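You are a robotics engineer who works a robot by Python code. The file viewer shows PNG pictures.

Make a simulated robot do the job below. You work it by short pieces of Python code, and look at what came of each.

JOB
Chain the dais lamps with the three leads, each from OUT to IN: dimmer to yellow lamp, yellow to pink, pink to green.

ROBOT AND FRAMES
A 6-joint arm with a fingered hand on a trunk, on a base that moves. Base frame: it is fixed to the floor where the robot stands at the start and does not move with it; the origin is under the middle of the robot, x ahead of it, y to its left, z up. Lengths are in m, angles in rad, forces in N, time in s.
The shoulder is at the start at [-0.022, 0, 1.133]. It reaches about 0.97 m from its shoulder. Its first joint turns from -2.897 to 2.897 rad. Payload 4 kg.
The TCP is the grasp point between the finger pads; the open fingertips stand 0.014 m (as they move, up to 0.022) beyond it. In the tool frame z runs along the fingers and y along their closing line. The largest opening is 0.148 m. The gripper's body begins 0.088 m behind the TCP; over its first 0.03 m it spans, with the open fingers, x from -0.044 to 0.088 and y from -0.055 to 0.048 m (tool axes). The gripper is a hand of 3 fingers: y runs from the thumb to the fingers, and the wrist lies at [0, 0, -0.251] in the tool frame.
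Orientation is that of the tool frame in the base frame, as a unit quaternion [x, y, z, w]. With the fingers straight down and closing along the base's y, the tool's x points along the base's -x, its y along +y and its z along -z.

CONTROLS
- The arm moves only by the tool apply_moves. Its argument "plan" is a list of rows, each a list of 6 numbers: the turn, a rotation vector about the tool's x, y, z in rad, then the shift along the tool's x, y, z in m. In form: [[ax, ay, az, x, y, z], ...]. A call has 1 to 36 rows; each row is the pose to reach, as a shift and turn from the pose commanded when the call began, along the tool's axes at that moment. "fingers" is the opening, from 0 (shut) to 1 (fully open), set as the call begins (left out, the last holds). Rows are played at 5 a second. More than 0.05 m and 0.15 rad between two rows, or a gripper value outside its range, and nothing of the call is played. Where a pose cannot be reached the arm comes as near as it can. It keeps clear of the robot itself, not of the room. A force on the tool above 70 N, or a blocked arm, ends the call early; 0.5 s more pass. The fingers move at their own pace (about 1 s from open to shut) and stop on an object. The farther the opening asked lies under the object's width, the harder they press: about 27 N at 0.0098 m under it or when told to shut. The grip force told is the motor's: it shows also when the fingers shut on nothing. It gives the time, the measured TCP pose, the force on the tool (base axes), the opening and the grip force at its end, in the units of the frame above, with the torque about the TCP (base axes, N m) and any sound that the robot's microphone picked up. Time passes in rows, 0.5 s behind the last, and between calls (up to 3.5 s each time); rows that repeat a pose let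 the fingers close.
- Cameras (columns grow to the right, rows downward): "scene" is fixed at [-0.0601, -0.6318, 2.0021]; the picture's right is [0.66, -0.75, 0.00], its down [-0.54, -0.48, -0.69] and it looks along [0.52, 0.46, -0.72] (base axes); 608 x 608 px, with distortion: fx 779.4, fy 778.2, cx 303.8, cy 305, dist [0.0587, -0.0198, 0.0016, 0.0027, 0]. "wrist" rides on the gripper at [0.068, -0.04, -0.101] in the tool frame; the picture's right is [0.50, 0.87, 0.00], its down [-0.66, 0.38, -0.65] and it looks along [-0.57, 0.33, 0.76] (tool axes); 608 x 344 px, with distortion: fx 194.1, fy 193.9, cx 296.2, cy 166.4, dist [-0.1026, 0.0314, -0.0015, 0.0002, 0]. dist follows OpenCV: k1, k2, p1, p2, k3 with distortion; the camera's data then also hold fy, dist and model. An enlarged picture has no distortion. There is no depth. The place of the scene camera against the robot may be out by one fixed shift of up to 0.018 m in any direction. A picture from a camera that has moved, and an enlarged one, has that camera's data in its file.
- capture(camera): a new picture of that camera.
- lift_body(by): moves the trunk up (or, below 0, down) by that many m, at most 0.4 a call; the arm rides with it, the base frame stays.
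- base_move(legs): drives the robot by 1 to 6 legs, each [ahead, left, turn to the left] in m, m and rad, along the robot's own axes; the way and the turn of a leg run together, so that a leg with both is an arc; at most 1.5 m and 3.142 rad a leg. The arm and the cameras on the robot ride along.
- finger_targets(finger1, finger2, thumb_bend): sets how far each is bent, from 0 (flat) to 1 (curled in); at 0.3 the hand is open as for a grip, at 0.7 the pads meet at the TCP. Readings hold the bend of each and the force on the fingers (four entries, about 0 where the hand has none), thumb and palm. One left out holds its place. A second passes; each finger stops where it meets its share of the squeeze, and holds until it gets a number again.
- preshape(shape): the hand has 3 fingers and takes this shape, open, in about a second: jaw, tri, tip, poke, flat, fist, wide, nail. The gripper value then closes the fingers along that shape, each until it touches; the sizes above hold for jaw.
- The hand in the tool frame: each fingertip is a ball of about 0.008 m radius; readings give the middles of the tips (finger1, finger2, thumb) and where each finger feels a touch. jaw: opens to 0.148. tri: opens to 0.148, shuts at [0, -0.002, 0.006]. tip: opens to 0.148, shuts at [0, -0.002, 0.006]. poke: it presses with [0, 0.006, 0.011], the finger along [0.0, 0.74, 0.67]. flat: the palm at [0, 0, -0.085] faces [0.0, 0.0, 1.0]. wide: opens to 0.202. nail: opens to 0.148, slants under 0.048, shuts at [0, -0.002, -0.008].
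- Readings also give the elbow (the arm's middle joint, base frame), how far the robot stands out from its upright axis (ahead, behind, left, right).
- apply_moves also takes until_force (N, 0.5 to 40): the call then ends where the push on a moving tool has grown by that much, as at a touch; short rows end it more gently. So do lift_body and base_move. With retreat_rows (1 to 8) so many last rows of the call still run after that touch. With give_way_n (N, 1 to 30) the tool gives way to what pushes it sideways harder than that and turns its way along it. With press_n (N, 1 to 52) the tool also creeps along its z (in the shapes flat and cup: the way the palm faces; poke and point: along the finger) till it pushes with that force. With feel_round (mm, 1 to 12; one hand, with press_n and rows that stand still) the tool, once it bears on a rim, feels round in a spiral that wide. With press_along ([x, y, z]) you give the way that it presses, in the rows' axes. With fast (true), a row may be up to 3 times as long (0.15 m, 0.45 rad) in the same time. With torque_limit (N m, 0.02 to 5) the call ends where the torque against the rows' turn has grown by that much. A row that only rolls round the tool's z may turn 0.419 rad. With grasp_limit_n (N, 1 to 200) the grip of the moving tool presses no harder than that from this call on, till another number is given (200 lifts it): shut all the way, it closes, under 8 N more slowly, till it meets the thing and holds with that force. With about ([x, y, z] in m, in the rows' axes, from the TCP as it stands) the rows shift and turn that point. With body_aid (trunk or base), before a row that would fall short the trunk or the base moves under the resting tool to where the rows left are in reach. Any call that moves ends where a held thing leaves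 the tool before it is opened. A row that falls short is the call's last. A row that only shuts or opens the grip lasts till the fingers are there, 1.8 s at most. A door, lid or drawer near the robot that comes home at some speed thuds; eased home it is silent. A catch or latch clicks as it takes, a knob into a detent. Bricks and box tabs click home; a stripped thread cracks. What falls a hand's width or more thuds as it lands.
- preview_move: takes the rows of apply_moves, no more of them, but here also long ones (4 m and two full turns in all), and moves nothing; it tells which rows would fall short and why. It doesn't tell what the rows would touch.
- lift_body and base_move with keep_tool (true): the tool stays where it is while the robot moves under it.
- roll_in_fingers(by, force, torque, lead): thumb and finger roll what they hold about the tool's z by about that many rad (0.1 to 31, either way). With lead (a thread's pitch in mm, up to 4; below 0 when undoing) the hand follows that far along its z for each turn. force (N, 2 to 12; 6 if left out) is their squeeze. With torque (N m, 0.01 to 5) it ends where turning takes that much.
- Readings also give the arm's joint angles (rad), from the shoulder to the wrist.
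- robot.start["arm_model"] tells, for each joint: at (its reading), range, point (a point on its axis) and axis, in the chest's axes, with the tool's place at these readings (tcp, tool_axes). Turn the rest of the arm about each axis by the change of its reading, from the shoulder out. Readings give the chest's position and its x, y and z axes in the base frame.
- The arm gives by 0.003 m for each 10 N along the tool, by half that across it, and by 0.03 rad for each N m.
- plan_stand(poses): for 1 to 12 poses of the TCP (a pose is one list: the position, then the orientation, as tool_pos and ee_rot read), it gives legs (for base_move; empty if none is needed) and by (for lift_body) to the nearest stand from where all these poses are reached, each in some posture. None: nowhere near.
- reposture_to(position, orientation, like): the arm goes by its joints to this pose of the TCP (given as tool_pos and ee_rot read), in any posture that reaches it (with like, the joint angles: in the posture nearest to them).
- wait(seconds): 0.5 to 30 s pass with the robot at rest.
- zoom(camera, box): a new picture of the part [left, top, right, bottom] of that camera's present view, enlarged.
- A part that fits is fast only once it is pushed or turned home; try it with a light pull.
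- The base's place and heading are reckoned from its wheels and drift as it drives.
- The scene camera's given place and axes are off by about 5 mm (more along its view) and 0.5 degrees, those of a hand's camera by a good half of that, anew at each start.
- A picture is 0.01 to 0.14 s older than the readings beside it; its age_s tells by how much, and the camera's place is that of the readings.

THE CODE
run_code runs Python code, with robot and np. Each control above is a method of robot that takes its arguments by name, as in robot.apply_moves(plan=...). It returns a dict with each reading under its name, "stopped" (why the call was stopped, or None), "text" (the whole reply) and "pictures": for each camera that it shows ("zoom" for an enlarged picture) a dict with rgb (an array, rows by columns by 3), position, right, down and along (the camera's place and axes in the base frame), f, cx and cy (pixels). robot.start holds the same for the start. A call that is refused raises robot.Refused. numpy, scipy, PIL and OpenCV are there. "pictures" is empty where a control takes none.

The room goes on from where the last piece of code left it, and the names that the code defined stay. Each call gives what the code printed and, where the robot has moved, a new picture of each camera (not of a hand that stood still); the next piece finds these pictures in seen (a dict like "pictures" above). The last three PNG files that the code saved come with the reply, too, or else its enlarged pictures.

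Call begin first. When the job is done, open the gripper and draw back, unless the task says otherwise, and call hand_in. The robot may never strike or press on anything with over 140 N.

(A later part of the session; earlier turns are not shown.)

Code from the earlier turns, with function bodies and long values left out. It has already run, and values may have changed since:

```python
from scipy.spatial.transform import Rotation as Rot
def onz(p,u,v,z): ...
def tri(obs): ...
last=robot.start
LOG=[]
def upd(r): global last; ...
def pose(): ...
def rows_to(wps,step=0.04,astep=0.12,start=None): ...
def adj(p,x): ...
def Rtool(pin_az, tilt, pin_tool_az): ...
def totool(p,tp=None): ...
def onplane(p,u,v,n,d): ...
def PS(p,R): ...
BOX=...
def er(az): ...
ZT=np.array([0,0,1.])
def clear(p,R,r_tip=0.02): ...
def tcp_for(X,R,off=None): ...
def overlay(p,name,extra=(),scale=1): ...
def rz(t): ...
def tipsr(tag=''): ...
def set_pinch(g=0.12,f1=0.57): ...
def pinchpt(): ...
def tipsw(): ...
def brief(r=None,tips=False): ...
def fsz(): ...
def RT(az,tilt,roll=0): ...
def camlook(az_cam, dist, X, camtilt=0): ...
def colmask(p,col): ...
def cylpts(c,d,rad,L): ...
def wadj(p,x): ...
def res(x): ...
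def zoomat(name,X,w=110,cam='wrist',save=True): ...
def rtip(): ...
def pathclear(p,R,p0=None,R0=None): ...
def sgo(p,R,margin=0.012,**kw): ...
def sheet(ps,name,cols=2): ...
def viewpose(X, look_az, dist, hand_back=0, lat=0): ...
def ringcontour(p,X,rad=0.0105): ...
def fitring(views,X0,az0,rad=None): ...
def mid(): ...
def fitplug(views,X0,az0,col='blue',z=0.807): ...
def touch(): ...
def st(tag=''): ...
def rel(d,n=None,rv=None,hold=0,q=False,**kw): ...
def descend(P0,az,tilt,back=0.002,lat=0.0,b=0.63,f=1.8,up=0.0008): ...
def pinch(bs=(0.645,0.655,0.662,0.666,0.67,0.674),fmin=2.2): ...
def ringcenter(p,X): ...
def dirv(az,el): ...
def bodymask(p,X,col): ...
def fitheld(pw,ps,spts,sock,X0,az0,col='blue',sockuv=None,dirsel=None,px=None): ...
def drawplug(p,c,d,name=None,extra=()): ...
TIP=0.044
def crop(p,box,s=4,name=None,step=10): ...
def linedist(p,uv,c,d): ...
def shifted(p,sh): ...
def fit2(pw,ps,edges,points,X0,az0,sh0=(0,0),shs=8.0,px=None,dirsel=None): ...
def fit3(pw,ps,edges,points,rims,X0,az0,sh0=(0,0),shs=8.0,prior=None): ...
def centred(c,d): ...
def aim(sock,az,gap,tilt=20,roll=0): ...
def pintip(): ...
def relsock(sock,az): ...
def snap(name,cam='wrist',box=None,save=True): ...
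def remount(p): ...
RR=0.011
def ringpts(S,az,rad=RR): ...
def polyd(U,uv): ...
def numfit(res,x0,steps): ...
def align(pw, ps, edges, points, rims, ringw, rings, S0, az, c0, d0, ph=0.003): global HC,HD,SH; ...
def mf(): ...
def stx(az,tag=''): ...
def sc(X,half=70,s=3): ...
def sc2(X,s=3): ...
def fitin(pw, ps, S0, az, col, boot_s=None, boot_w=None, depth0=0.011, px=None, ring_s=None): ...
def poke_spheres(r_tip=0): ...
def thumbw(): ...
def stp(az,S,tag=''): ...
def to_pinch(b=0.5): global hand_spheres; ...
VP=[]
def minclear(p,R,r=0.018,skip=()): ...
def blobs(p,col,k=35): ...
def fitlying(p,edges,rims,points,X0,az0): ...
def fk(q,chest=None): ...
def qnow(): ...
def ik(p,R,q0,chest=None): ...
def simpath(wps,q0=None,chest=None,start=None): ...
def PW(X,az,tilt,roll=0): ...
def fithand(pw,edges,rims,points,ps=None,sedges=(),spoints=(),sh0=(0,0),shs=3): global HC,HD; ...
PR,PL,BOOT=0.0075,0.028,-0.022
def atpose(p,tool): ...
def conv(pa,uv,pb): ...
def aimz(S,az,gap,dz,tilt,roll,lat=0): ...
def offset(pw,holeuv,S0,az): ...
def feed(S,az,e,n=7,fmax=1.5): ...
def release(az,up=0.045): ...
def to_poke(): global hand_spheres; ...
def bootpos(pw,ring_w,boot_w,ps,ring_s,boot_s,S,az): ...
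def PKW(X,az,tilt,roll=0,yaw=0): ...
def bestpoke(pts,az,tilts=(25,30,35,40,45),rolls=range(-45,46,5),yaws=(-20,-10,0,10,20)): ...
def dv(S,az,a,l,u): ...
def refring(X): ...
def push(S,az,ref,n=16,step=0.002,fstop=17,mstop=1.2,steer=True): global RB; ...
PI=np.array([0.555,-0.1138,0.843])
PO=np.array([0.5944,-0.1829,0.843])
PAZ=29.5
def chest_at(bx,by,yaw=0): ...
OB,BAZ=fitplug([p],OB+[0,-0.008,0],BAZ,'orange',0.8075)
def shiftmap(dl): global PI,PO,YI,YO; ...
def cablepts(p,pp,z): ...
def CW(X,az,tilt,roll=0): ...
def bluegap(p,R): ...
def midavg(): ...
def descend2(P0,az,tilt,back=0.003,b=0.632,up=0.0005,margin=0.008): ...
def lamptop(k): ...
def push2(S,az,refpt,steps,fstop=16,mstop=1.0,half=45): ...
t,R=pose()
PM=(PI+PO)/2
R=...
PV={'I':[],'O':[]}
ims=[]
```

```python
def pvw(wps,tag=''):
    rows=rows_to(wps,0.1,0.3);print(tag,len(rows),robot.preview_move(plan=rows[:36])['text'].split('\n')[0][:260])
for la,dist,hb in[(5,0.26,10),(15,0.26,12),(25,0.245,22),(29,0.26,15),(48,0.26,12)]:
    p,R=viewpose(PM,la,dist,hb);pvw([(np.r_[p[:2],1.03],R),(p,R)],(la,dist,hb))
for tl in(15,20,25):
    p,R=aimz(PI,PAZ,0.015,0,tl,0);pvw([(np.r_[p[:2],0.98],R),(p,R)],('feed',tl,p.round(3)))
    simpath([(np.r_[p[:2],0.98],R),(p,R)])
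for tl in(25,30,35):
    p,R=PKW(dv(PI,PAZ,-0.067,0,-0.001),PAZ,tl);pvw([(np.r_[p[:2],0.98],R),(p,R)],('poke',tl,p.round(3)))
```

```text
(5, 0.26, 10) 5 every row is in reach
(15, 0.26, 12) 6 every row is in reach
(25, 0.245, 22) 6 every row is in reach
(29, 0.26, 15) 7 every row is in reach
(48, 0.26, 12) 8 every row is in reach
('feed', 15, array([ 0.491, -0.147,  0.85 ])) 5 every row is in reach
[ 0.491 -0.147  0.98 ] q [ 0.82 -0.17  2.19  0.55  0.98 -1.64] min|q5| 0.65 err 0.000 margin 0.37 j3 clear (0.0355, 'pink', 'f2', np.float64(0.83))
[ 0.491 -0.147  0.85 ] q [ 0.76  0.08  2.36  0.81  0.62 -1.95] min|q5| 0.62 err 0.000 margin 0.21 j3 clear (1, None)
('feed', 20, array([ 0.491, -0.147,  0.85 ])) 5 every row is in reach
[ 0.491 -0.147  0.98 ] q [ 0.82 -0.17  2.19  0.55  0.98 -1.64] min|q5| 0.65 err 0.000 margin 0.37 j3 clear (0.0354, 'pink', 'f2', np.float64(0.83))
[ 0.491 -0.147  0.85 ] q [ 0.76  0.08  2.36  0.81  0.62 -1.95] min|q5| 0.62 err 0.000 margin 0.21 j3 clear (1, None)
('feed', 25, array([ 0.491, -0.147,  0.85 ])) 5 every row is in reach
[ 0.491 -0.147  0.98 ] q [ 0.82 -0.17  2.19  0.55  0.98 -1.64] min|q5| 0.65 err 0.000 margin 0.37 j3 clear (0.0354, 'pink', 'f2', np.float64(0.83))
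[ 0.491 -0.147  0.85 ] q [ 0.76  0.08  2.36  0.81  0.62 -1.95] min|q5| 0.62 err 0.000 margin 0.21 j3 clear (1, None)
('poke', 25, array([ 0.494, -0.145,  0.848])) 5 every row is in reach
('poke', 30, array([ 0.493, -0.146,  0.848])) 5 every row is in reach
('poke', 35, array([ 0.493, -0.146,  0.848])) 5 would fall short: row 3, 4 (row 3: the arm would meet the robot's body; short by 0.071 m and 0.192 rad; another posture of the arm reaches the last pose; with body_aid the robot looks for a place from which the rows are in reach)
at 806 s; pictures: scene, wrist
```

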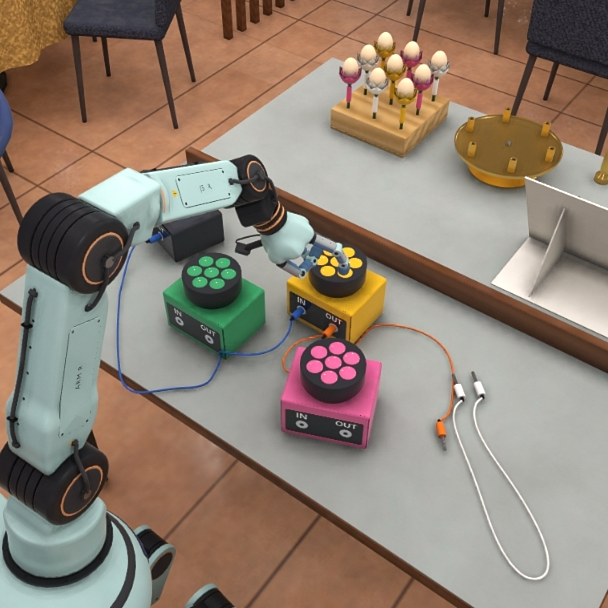

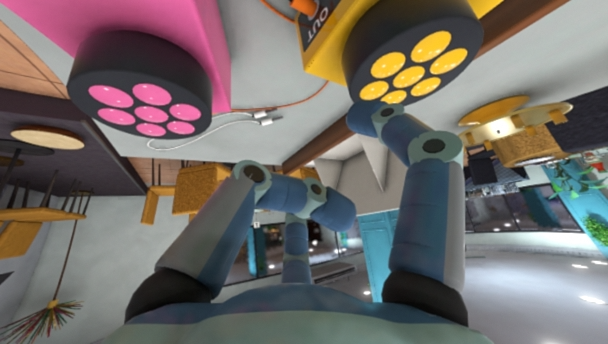

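```python
PV={'I':[],'O':[]};ims=[]
for i,(la,dist,hb) in enumerate([(5,0.26,10),(25,0.245,22),(48,0.26,12)]):
    p,R=viewpose(PM,la,dist,hb)
    if i==0: sgo(np.r_[p[:2],1.03],R,step=0.03,astep=0.1)
    sgo(p,R,step=0.02,astep=0.08,hold=3)
    for k,S in(('I',PI),('O',PO)):
        q=zoomat('v',S,w=100,save=False);PV[k].append(q);ims.append(q)
sheet(ims,'g.png')
```

```text
at 814 s; pictures: scene, wrist, g.png
```

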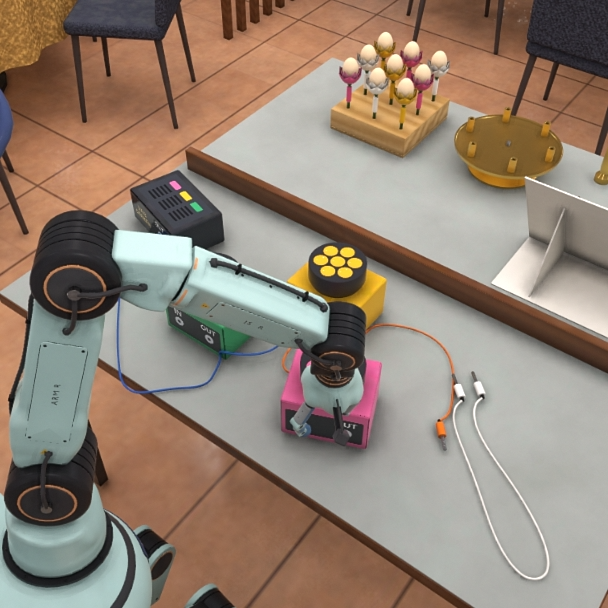

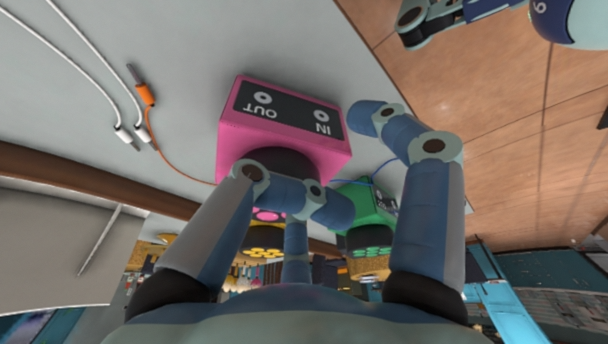

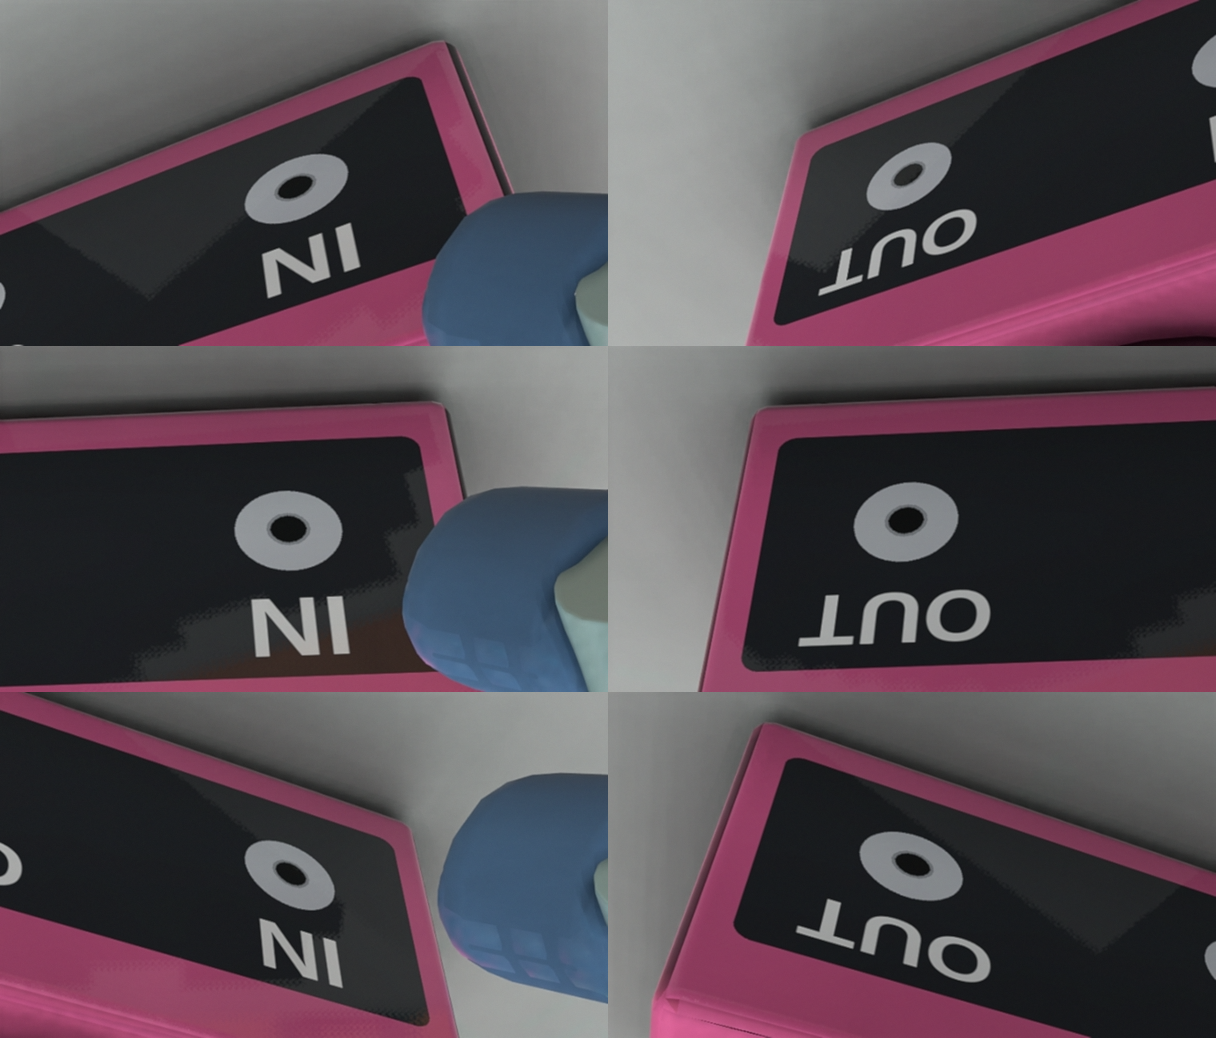

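```python
a,aa=fitring(PV['I'],PI,PAZ,RR);b,bb=fitring(PV['O'],PO,PAZ,RR)
for k,S in(('I',PI),('O',PO)):
    X,e=tri([(p,*ringcenter(p,S)) for p in PV[k]]);print(k,X,np.round(e,4))
    print('  onz',[onz(p,*ringcenter(p,S),0.843).round(4) for p in PV[k]])
d=a-b;print(np.linalg.norm(d),np.rad2deg(np.arctan2(d[1],d[0]))-90)
```

```text
ring [ 0.5566 -0.1113  0.842  27.6079  0.0105] rms mm 0.289
ring [ 0.5937 -0.1821  0.8422 27.4221  0.0105] rms mm 0.329
I [ 0.5564 -0.1114  0.8426] [0.0001 0.0004 0.0004]
  onz [array([ 0.5562, -0.1114,  0.843 ]), array([ 0.5559, -0.1122,  0.843 ]), array([ 0.5562, -0.1112,  0.843 ])]
O [ 0.5934 -0.1821  0.8428] [0.     0.0004 0.0003]
  onz [array([ 0.5933, -0.182 ,  0.843 ]), array([ 0.5929, -0.1825,  0.843 ]), array([ 0.5934, -0.1818,  0.843 ])]
0.07996412309819172 27.635552341417664
at 814 s; pictures: none, as the robot has not moved
```

```python
PI=np.array([0.5563,-0.1114,0.8427]);PO=np.array([0.5933,-0.1821,0.8427]);PAZ=27.6
BOX['pink']['c']=list(((PI+PO)/2+er(PAZ)*0.001)[:2]);BOX['pink']['az']=PAZ
wps=[PW([0.58,-0.25,0.99],0,10),PW([0.66,-0.29,0.96],-70,12),PW(OB+ZT*0.13,BAZ,17),PW(OB+ZT*0.065,BAZ,17)]
q=simpath(wps)
print('carry')
carry=[PW(OB,BAZ,17),PW(OB+ZT*0.05,BAZ,17),PW([0.68,-0.31,0.86],-100,17),PW([0.62,-0.31,0.86],-55,17),PW([0.55,-0.28,0.86],-10,17),PW([0.50,-0.21,0.86],20,17),PW([0.495,-0.145,0.86],PAZ,17)]
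simpath(carry,q0=q,start=wps[-1])
pvw(wps+carry)
```

```text
[ 0.571 -0.25   0.994] q [ 0.75  0.1   1.78  0.3   1.01 -0.88] min|q5| 1.00 err 0.000 margin 0.79 j3 clear (0.022, 'pink', 'f2', np.float64(0.08))
[ 0.657 -0.281  0.964] q [ 0.57  0.32  1.51 -0.03  0.98  0.69] min|q5| 0.92 err 0.000 margin 1.03 j5 clear (1, None)
[ 0.743 -0.288  0.941] q [ 0.44  0.81  0.7  -0.2   1.57  1.94] min|q5| 1.01 err 0.000 margin 0.44 j5 clear (1, None)
[ 0.743 -0.288  0.876] q [ 0.43  0.83  0.83 -0.2   1.41  1.98] min|q5| 1.41 err 0.000 margin 0.60 j5 clear (1, None)
carry
[ 0.743 -0.288  0.811] q [ 0.42  0.9   0.9  -0.21  1.29  2.01] min|q5| 1.29 err 0.000 margin 0.72 j5 clear (0.0026, 'table', 'f1', np.float64(1.0))
[ 0.743 -0.288  0.861] q [ 0.43  0.84  0.85 -0.2   1.38  1.98] min|q5| 1.33 err 0.000 margin 0.63 j5 clear (0.0068, 'table', 'f2', np.float64(0.08))
[ 0.682 -0.3    0.863] q [ 0.49  0.55  1.43 -0.24  0.92  1.41] min|q5| 0.92 err 0.000 margin 1.09 j5 clear (1, None)
[ 0.614 -0.302  0.863] q [0.64 0.34 1.84 0.03 0.52 0.33] min|q5| 0.52 err 0.000 margin 0.73 j3 clear (0.0077, 'pink', 'cam', np.float64(1.0))
[ 0.54  -0.278  0.863] q [ 0.83  0.23  2.07  0.64  0.55 -1.15] min|q5| 0.47 err 0.000 margin 0.50 j3 clear (0.0057, 'pink', 'cam', np.float64(0.08))
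[ 0.491 -0.213  0.863] q [ 0.88  0.13  2.24  0.73  0.67 -1.79] min|q5| 0.57 err 0.000 margin 0.33 j3 clear (0.0396, 'pink', 'f1', np.float64(0.08))
[ 0.486 -0.15   0.863] q [ 0.77  0.04  2.36  0.74  0.64 -1.84] min|q5| 0.64 err 0.000 margin 0.21 j3 clear (1, None)
 31 would fall short: row 13, 14, 15, 16, 17, 18, 19, 20, 21, 22, 23, 24 (row 13: joint 6 at its end (1 is at the shoulder); short by 0.008 m and 2.513 rad; another posture of the arm reaches the last pose; with body_aid the robot looks for a place from which the
at 814 s; pictures: scene, wrist
```

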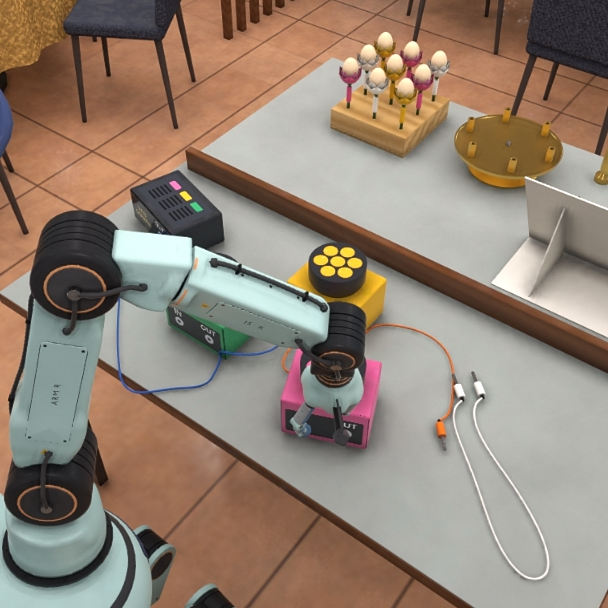

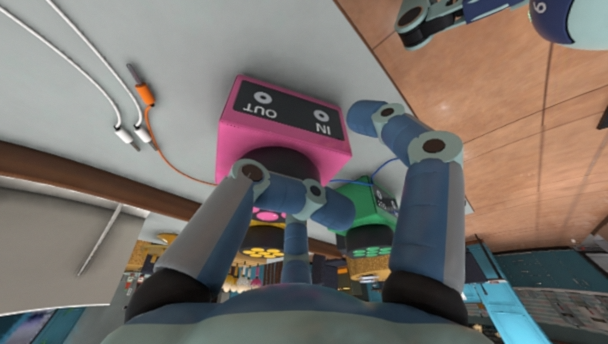

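```python
t,R=pose();sgo(t+ZT*0.025,R,step=0.02)
for p,R in wps: sgo(p,R,step=0.025,astep=0.12,hold=1)
upd(robot.wait(seconds=0.5))
p1=zoomat('a',OB,w=110)
P,az=fitplug([p1],OB,BAZ,'orange',0.8075)
drawplug(p1,P,er(az),'a.png')
ps=zoomat('s',[0.8,-0.27,0.805],w=140,cam='scene')
```

```text
plug [   0.7344   -0.2953 -135.8463] rms px 3.63
at 826 s; pictures: scene, wrist, a.png, s.png
```

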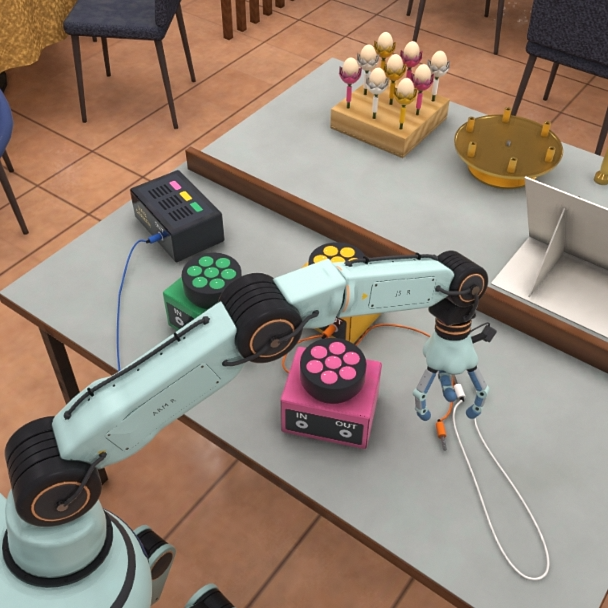

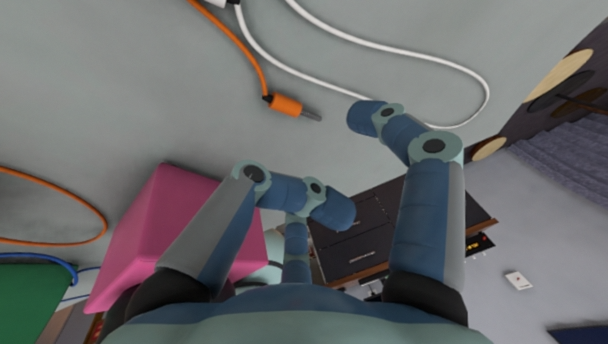

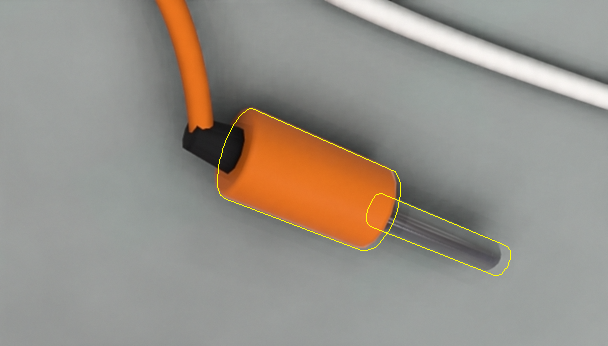

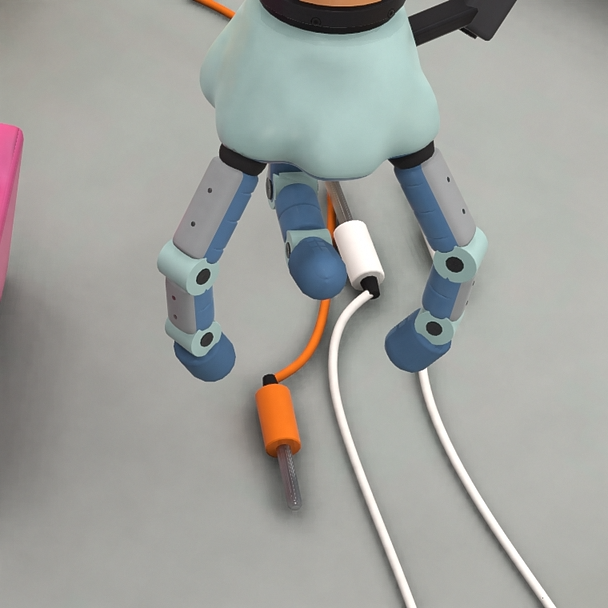

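```python
OB,BAZ=P,az
for uv in[(340,2),(450,45),(600,95)]:
    X=onz(p1,*uv,0.802);print(X.round(4),'along %.3f lat %.3f'%((X-P)@er(az),(X-P)@er(az+90)))
for uv in[(200,120),(195,60),(172,2)]:
    X=onz(p1,*uv,0.803);print('or',X.round(4),'along %.3f lat %.3f'%((X-P)@er(az),(X-P)@er(az+90)))
descend2(OB,BAZ,17)
p2=zoomat('a',OB,w=120)
ps=zoomat('s',OB,w=102,cam='scene')
```

```text
[ 0.7595 -0.309   0.802 ] along -0.008 lat 0.027
[ 0.7461 -0.325   0.802 ] along 0.012 lat 0.029
[ 0.7267 -0.3504  0.802 ] along 0.044 lat 0.034
or [ 0.7499 -0.2816  0.803 ] along -0.021 lat 0.001
or [ 0.7595 -0.2845  0.803 ] along -0.026 lat 0.010
or [ 0.769  -0.2845  0.803 ] along -0.032 lat 0.016
err [-0.0008 -0.0011  0.    ]
low t 831.4 z 0.8158 F [0.0, -0.2, -0.4] tips [[0.0192, 0.0099, 0.0057], [-0.0181, 0.0104, 0.0057]] ff [0.2, 0.1, 0.1]  
0.645 t 832.2 z 0.8158 F [0.3, -1.1, 0.3] tips [[0.0171, 0.0093, 0.0058], [-0.0159, 0.0086, 0.0057]] ff [0.1, 0.0, 0.0]  
0.652 t 833.3 z 0.8159 F [0.7, -0.4, -0.1] tips [[0.0149, 0.0087, 0.0052], [-0.0156, 0.0088, 0.0059]] ff [0.0, 0.0, 0.0]  
  STOP: stopped in row 8: the force on the tool changed by as much as was asked; the commanded pos
touch t 835.3 z 0.8143 F [0.2, 0.2, 0.1] tips [[0.0151, 0.0089, 0.0053], [-0.0155, 0.0079, 0.0045]] ff [0.2, 0.1, 0.0]  stopped in row 8: the force on the tool changed by as much a
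up t 836.0 z 0.8145 F [0.0, -0.7, 0.2] tips [[0.0146, 0.0091, 0.0055], [-0.0149, 0.0086, 0.0063]] ff [0.1, 0.3, 0.1]  
[[ 0.7441 -0.3061  0.8119]
 [ 0.7236 -0.2849  0.811 ]] G [ 0.7366 -0.2932  0.8075]
at 836 s; pictures: scene, wrist, a.png, s.png
```

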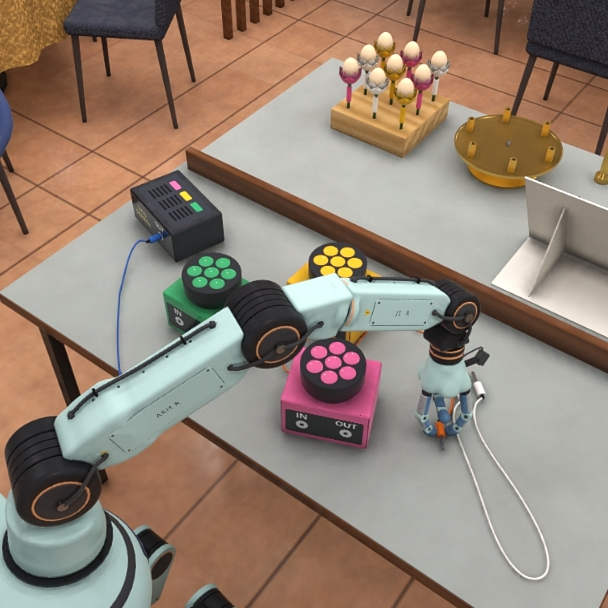

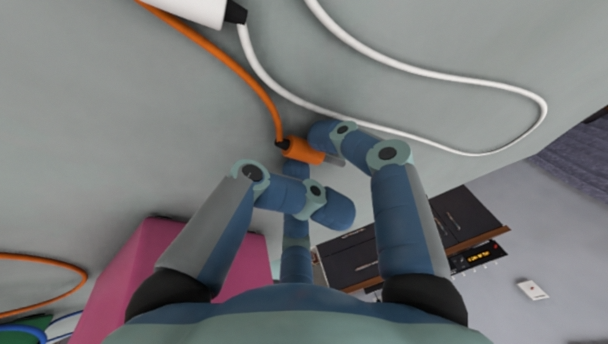

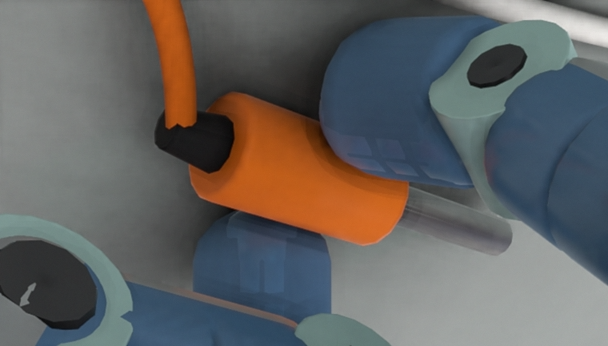

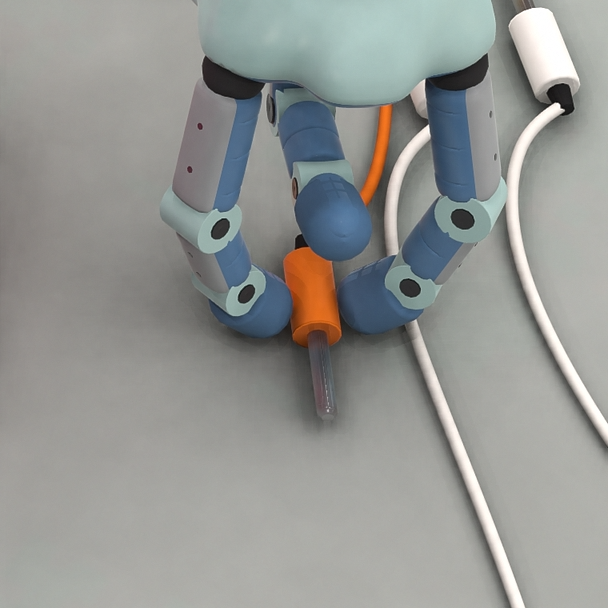

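```python
for r in LOG:
    if r.get('stopped') and 'changed by' in r['stopped'] and r['tool_pos'][2]<0.825:
        t=np.array(r['tool_pos']);R=Rot.from_quat(r['ee_rot']);f=t+R.apply(np.array(r['fingertips']))
        print(r['time'],t,f[:2,2].round(4),r['force'],r['bend'],r['stopped'][:200])
```

```text
150.2 [0.5562 0.3659 0.8127] [0.8122 0.8617] [-0.3, 0.7, -0.1] [0.59, 1.0, 0.35] stopped in row 13: the force on the tool changed by as much as was asked; the commanded pose now lies on the row's line, as far along as the tool got
226.6 [0.5541 0.3636 0.8144] [0.8121 0.8132] [0.0, 0.7, 0.7] [0.63, 0.63, 1.0] stopped in row 12: the force on the tool changed by as much as was asked; the commanded pose now lies on the row's line, as far along as the tool got
245.2 [0.555  0.3593 0.8123] [0.8107 0.8102] [0.8, -1.3, 1.4] [0.63, 0.63, 1.0] stopped in row 9: the force on the tool changed by as much as was asked; the commanded pose now lies on the row's line, as far along as the tool got
286.6 [0.5197 0.3684 0.8123] [0.8107 0.8108] [0.3, 0.4, 0.9] [0.63, 0.63, 1.0] stopped in row 11: the force on the tool changed by as much as was asked; the commanded pose now lies on the row's line, as far along as the tool got
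411.2 [0.6121 0.395  0.816 ] [0.8105 0.8105] [0.3, 0.2, -0.1] [0.68, 0.69, 1.0] stopped in row 10: the force on the tool changed by as much as was asked; the commanded pose now lies on the row's line, as far along as the tool got
461.7 [0.4809 0.3367 0.8129] [0.8096 0.8092] [-0.6, 0.2, 1.3] [0.62, 0.61, 1.0] stopped in row 13: the force on the tool changed by as much as was asked; the commanded pose now lies on the row's line, as far along as the tool got
590.8 [ 0.7183 -0.2489  0.8127] [0.8101 0.811 ] [-0.6, -0.7, 0.6] [0.63, 0.63, 0.99] stopped in row 11: the force on the tool changed by as much as was asked; the commanded pose now lies on the row's line, as far along as the tool got
615.2 [ 0.7185 -0.2506  0.8131] [0.8111 0.8096] [0.0, 0.8, 0.9] [0.63, 0.63, 1.0] stopped in row 12: the force on the tool changed by as much as was asked; the commanded pose now lies on the row's line, as far along as the tool got
707.5 [0.5612 0.0164 0.8122] [0.8093 0.8094] [-0.5, -0.2, -0.2] [0.65, 0.65, 1.0] stopped in row 8: the force on the tool changed by as much as was asked; the commanded pose now lies on the row's line, as far along as the tool got
835.3 [ 0.7412 -0.2885  0.8143] [0.8118 0.8123] [0.2, 0.2, 0.1] [0.65, 0.65, 1.0] stopped in row 8: the force on the tool changed by as much as was asked; the commanded pose now lies on the row's line, as far along as the tool got
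at 836 s; pictures: none, as the robot has not moved
```

```python
for i in range(4):
    rel(ZT*-0.0009,n=1,hold=4,q=True);print(mf(),midavg().round(4),last['finger forces'][:2],touch())
    if mf()[2]>0.7: break
```

```text
[-0.35  0.54  1.4 ] [ 0.7348 -0.2948  0.8104] [2.2, 0.1] [[0.0163, 0.0041, 0.0138], -, -]
at 838 s; pictures: scene, wrist
```

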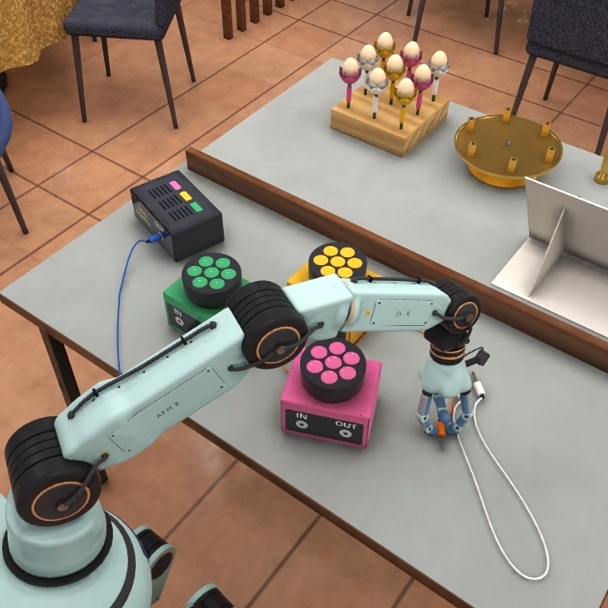

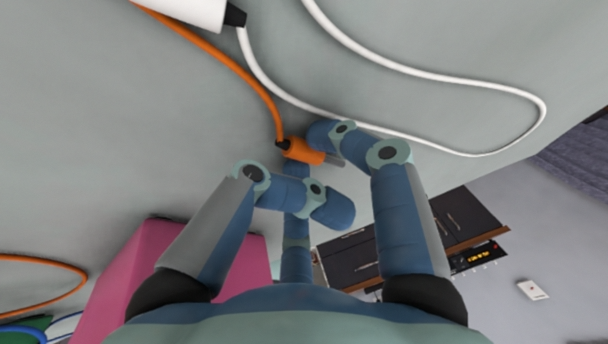

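```python
rel(ZT*0.0008,n=1,hold=3,q=True);print(mf(),last['finger forces'][:2],touch())
pinch(bs=(0.659,0.663,0.667,0.670),fmin=1.2)
p2=zoomat('a',OB,w=120)
ps=zoomat('s',OB,w=102,cam='scene')
```

```text
[0.12 0.09 0.66] [0.0, 0.0] 
0.659 t 840.0 z 0.814 F [0.4, 0.3, -0.4] tips [[0.0153, 0.0076, 0.0055], [-0.0149, 0.0086, 0.006]] ff [0.2, 0.2, 0.0]  
0.663 t 841.4 z 0.8141 F [0.2, -0.5, 0.6] tips [[0.0107, 0.0071, 0.0048], [-0.0154, 0.0083, 0.0057]] ff [3.1, 3.8, 0.0] [[0.0053, 0.0071, 0.0064], [-0.01, 0.0071, 0.0085], -]
at 842 s; pictures: scene, wrist, a.png, s.png
```

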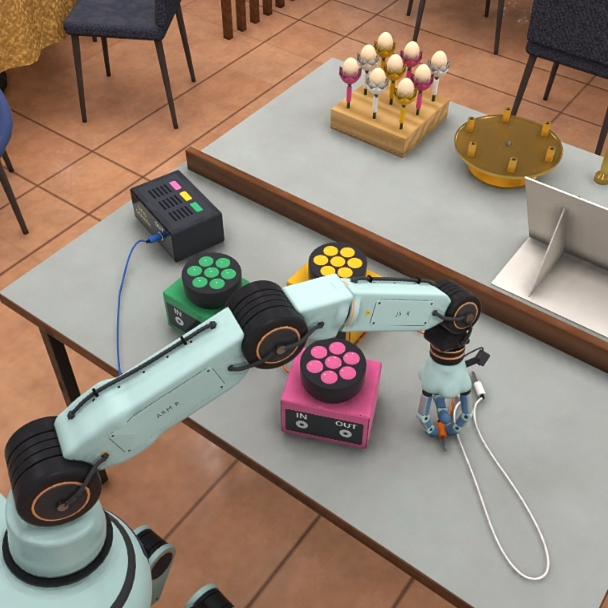

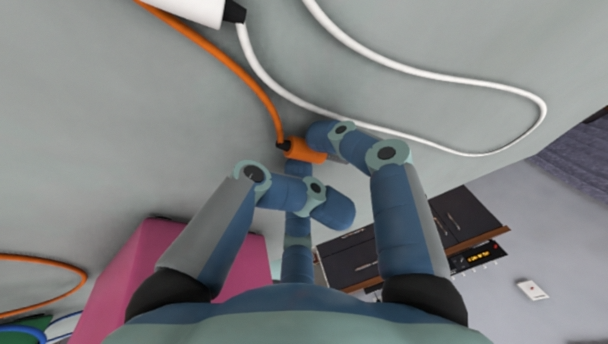

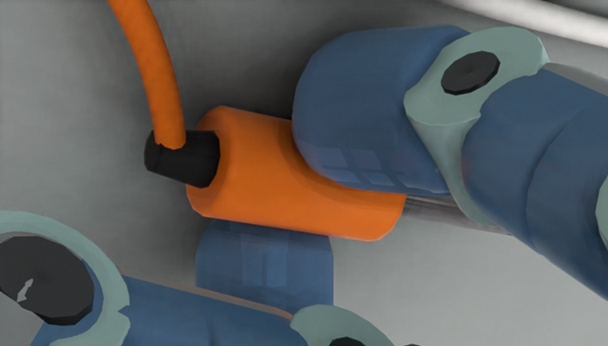

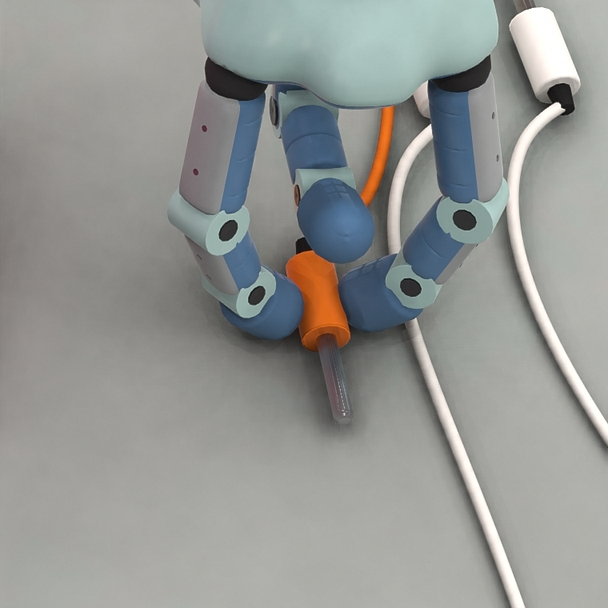

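```python
rel(ZT*0.01,n=5,hold=1,q=True);st('10')
if min(last['finger forces'][:2])>0.8:
    rel(ZT*0.03,n=8,hold=3,q=True);st('40')
p1=zoomat('a',mid(),w=120,save=False);crop(p1,(0,0,608,344),2,'a.png')
ps=zoomat('s',mid(),w=102,cam='scene')
```

```text
10 t 843.2 z 0.8226 F [1.1, 0.5, -0.2] tips [[0.0145, 0.0078, 0.006], [-0.0112, 0.0086, 0.006]] ff [2.7, 2.7, 0.0] [[0.0095, 0.0081, 0.0072], [-0.0041, 0.0087, 0.0069], -] 
40 t 845.5 z 0.8528 F [0.4, -0.6, -0.6] tips [[0.0145, 0.0078, 0.006], [-0.0112, 0.0086, 0.006]] ff [2.7, 2.8, 0.0] [[0.0092, 0.008, 0.0067], [-0.0054, 0.0091, 0.0067], -]
at 845 s; pictures: scene, wrist, a.png, s.png
```

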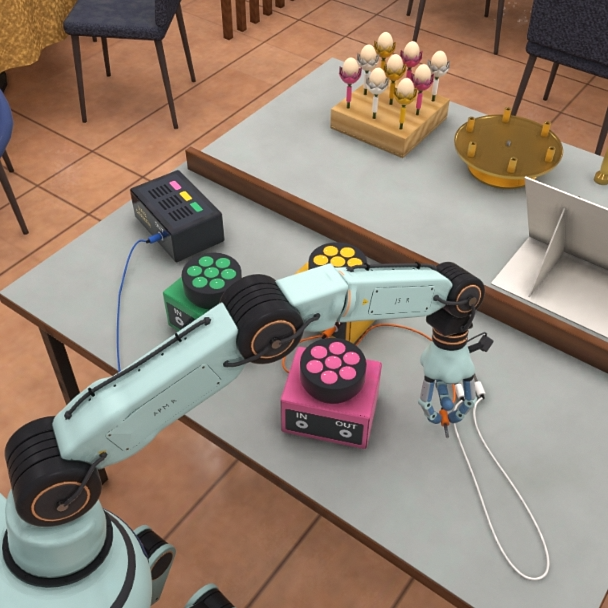

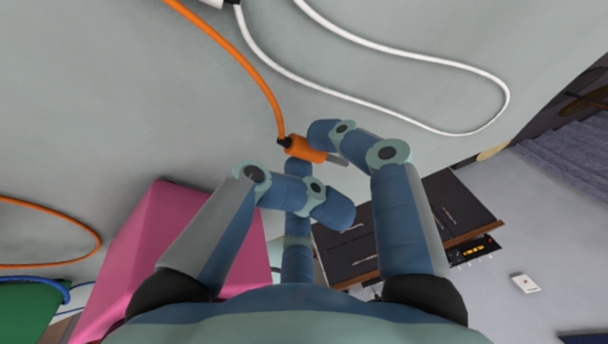

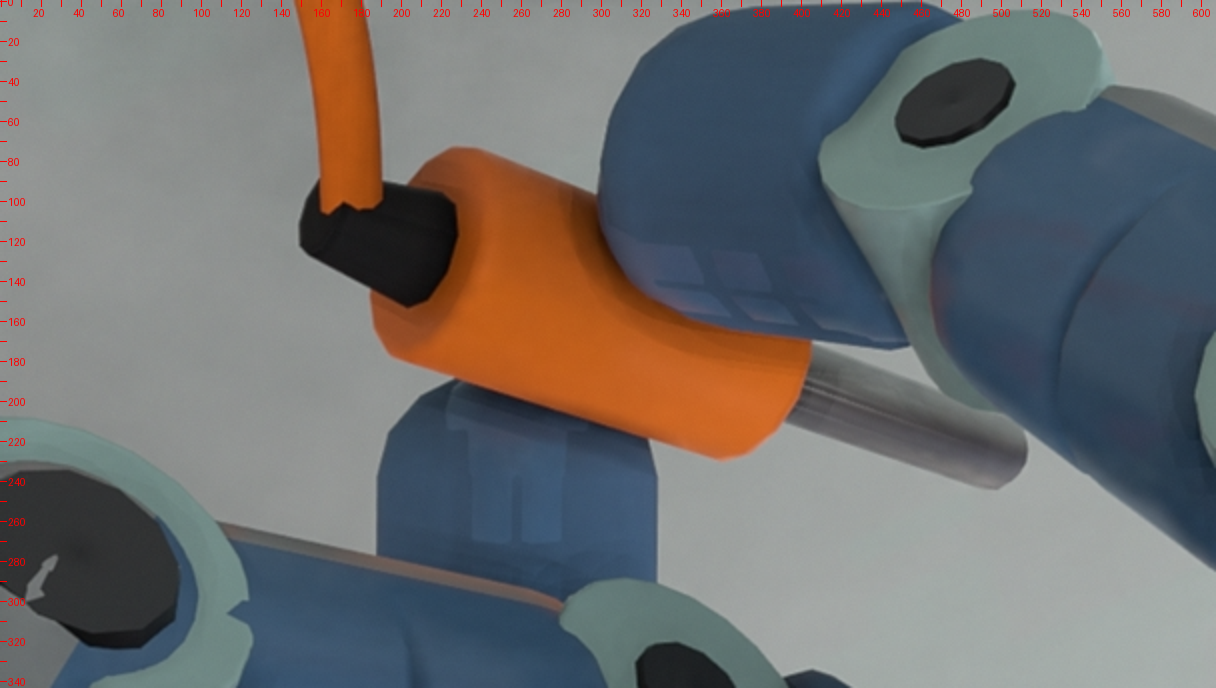

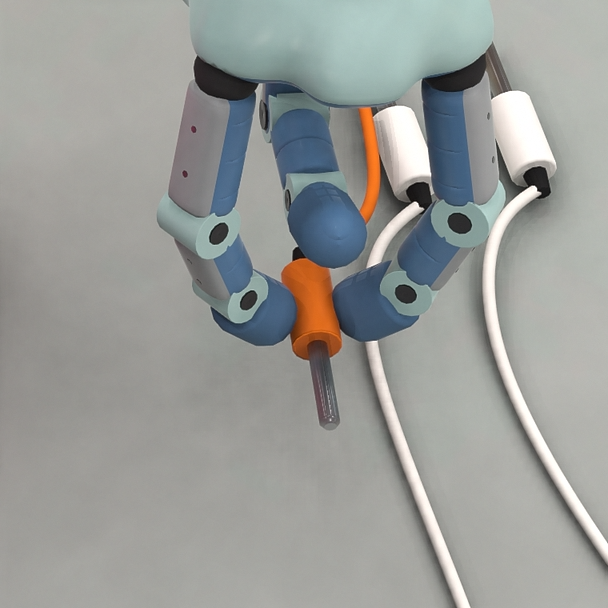

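```python
def carryto(wps,step=0.007,astep=0.04,margin=0.012):
    for p,R in wps:
        sgo(p,R,step=step,astep=astep,margin=margin);ff=last['finger forces'][:2];print(np.round(p,3),ff,last['force'],touch())
        if min(ff)<0.8: print('LOST');return False
    return True
carry=[PW([0.69,-0.315,0.85],-105,17),PW([0.63,-0.335,0.85],-62,17),PW([0.555,-0.315,0.85],-20,17),PW([0.505,-0.235,0.85],15,17),PW([0.49,-0.155,0.85],PAZ,17)]
simpath(carry)
carryto(carry[:2])
p1=zoomat('a',mid(),w=120)
```

```text
[ 0.693 -0.305  0.853] q [ 0.48  0.61  1.35 -0.24  0.96  1.5 ] min|q5| 0.96 err 0.000 margin 1.04 j5 clear (1, None)
[ 0.625 -0.326  0.853] q [ 0.64  0.41  1.74 -0.03  0.56  0.49] min|q5| 0.56 err 0.000 margin 0.82 j3 clear (0.0327, 'pink', 'cam', np.float64(1.0))
[ 0.546 -0.312  0.853] q [ 0.85  0.29  2.    0.59  0.52 -0.96] min|q5| 0.47 err 0.000 margin 0.56 j3 clear (0.0234, 'pink', 'cam', np.float64(0.25))
[ 0.495 -0.238  0.853] q [ 0.9   0.19  2.2   0.75  0.64 -1.75] min|q5| 0.53 err 0.000 margin 0.37 j3 clear (1, None)
[ 0.481 -0.16   0.853] q [ 0.79  0.07  2.36  0.77  0.63 -1.91] min|q5| 0.63 err 0.000 margin 0.21 j3 clear (1, None)
[ 0.693 -0.305  0.853] [2.7, 2.7] [0.1, 0.6, -1.1] [[0.0098, 0.0085, 0.0067], [-0.0049, 0.0092, 0.0071], -]
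[ 0.625 -0.326  0.853] [2.7, 2.7] [0.4, -0.2, -0.3] [[0.0081, 0.0081, 0.0072], [-0.0048, 0.0094, 0.0068], -]
at 853 s; pictures: scene, wrist, a.png
```

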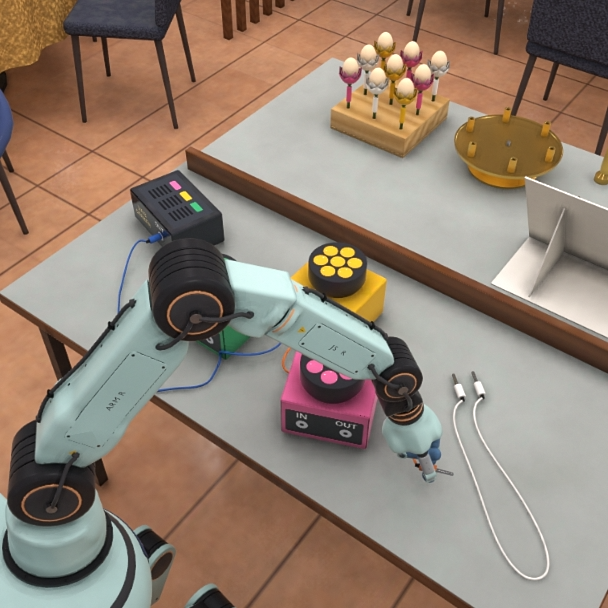

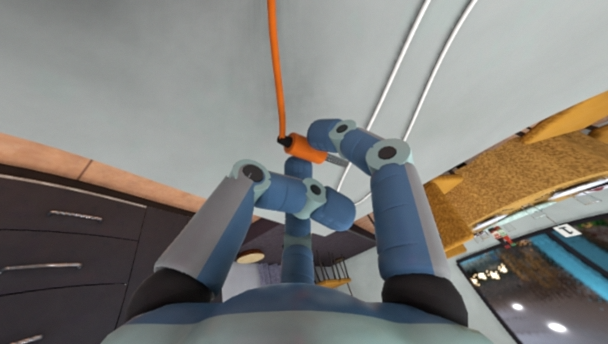

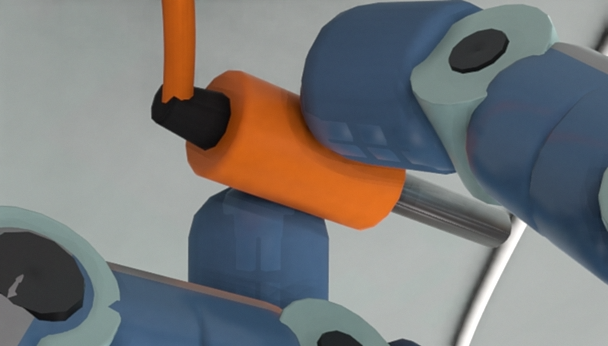

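```python
carry=[PW([0.555,-0.315,0.868],-20,17),PW([0.505,-0.24,0.868],15,17)]
carryto(carry)
p1=zoomat('a',mid(),w=120)
```

```text
[ 0.546 -0.312  0.871] [2.7, 2.7] [-0.2, 0.3, -0.5] [[0.0099, 0.0089, 0.0067], [-0.0044, 0.0082, 0.007], -]
[ 0.495 -0.243  0.871] [2.6, 2.6] [0.5, -0.1, -0.7] [[0.0102, 0.0077, 0.0077], [-0.005, 0.0094, 0.0071], -]
at 861 s; pictures: scene, wrist, a.png
```

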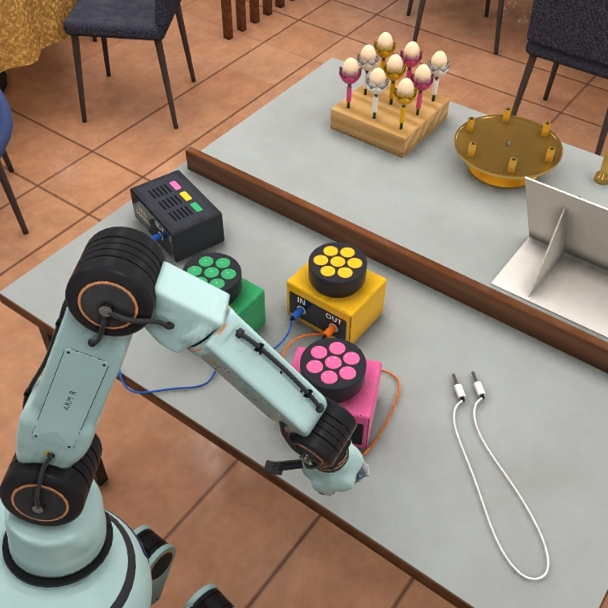

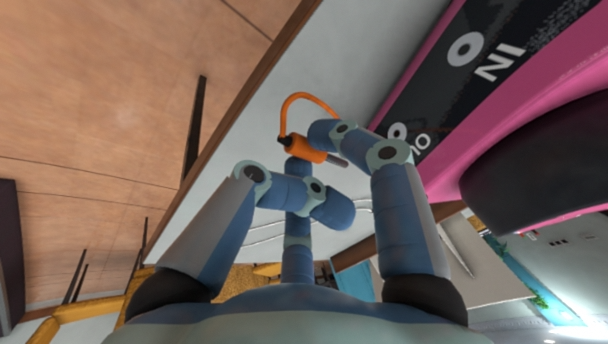

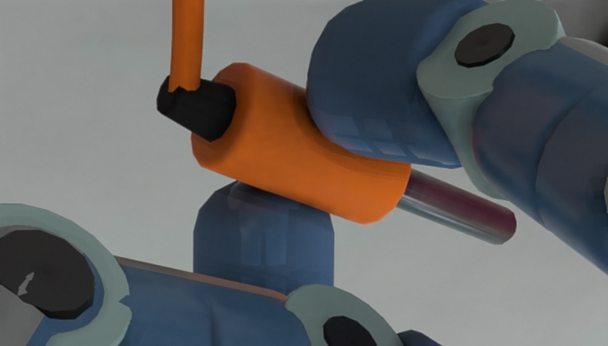

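```python
carryto([PW(dv(PI,PAZ,-0.066,-0.02,0.015),PAZ,17),PW(dv(PI,PAZ,-0.064,0,0.002),PAZ,17)],step=0.006)
upd(robot.wait(seconds=0.6))
p1=zoomat('a',mid()+er(PAZ)*0.018,w=130,save=False);crop(p1,(0,0,608,344),2,'a.png')
ps=zoomat('s',mid()+er(PAZ)*0.02,w=102,cam='scene')
```

```text
[ 0.498 -0.164  0.861] [2.5, 2.6] [0.1, 1.1, -0.5] [[0.0096, 0.0087, 0.0083], [-0.0046, 0.0076, 0.0069], -]
[ 0.491 -0.146  0.848] [2.6, 2.6] [-0.4, -1.3, -0.5] [[0.0102, 0.0082, 0.0079], [-0.0056, 0.0078, 0.0074], -]
at 866 s; pictures: scene, wrist, a.png, s.png
```

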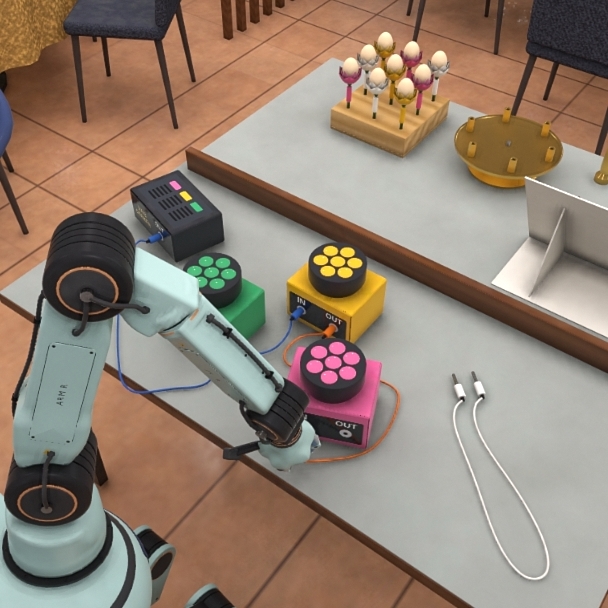

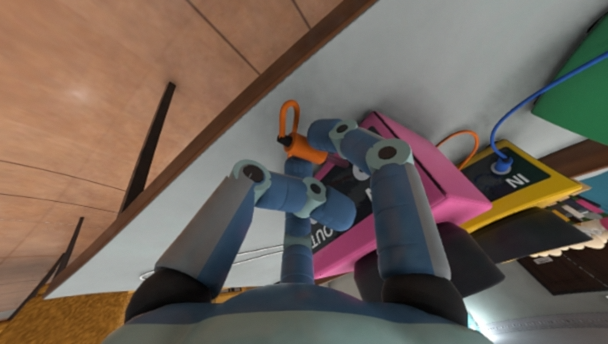

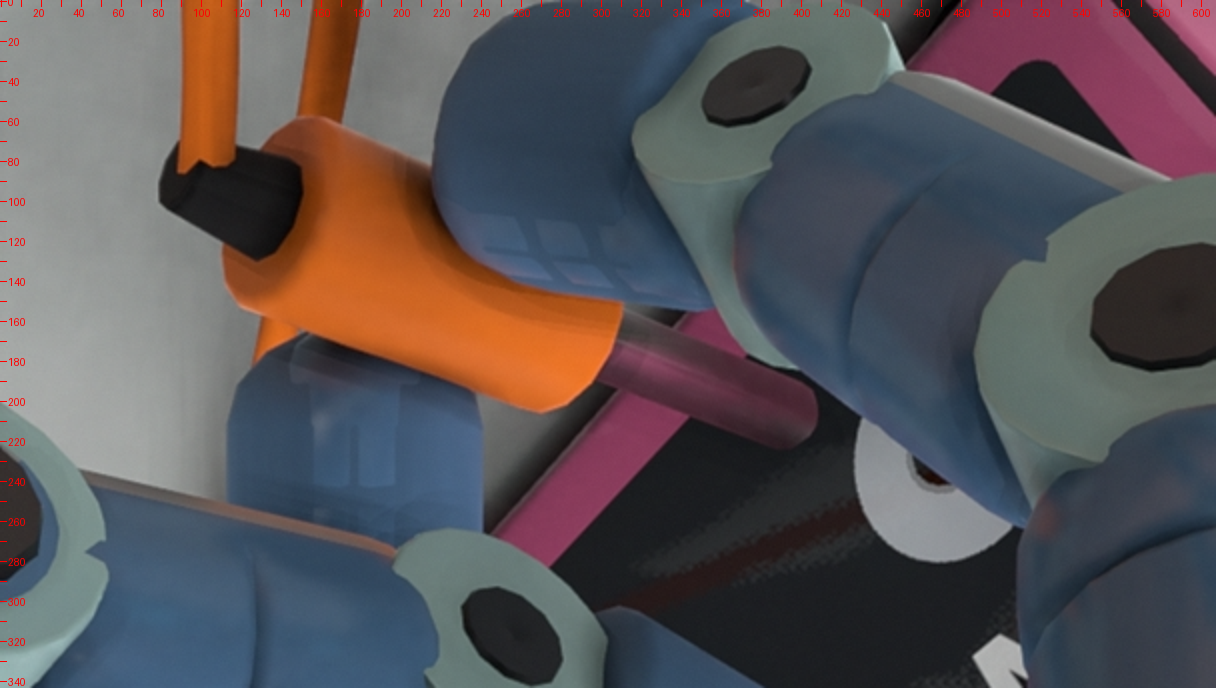

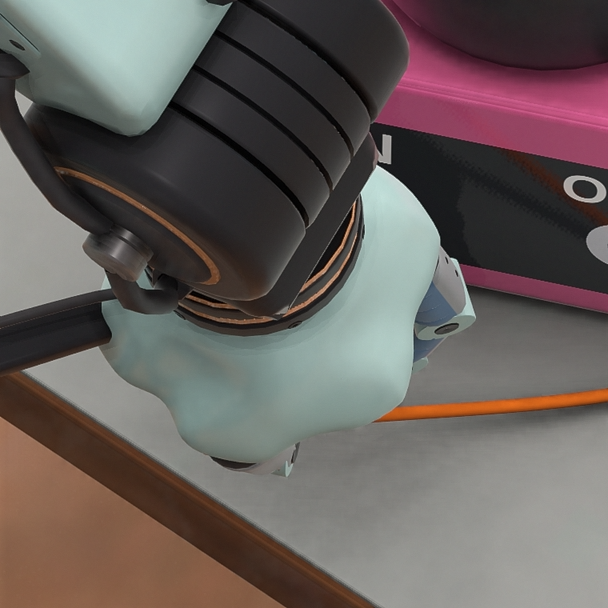

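```python
h=lambda *a:np.array(a)/2-0.25
ed=[(h(300,331),PR),(h(480,393),PR),(h(515,405),PR),(h(340,122),PR),(h(425,163),PR),(h(610,385),.003),(h(760,444),.003),(h(640,314),.003),(h(790,375),.003)]
ri=[(-PL/2,h(222,260)),(-PL/2,h(232,295)),(-PL/2,h(280,128)),(PL/2,h(622,310)),(PL/2,h(612,352)),(PL/2,h(592,385))]
po=[(TIP,h(808,420)),(BOOT,h(178,180))]
c,d=fithand(p1,ed,ri,po)
print(relsock(PI,PAZ));drawplug(p1,c,d,'a.png',extra=[PI])
```

```text
in hand c [0.0026 0.0079 0.0108] yaw(left+),pitch [-3.8 13.1] sd [0.0004 0.0003 0.0007 0.481  0.7608] sh [0. 0.]
 res [ 0.6 -0.2 -0.4  1.1 -0.2  1.   1.9  0.9  1.4  0.4  0.9  0.5  0.9  0.3  0.1 -0.1  0.4  0.9 -1.2 -0.1  0.   0. ]
(array([-20. ,   0.9,   0.9]), array([-4.1,  3.8]))
at 866 s; pictures: a.png
```

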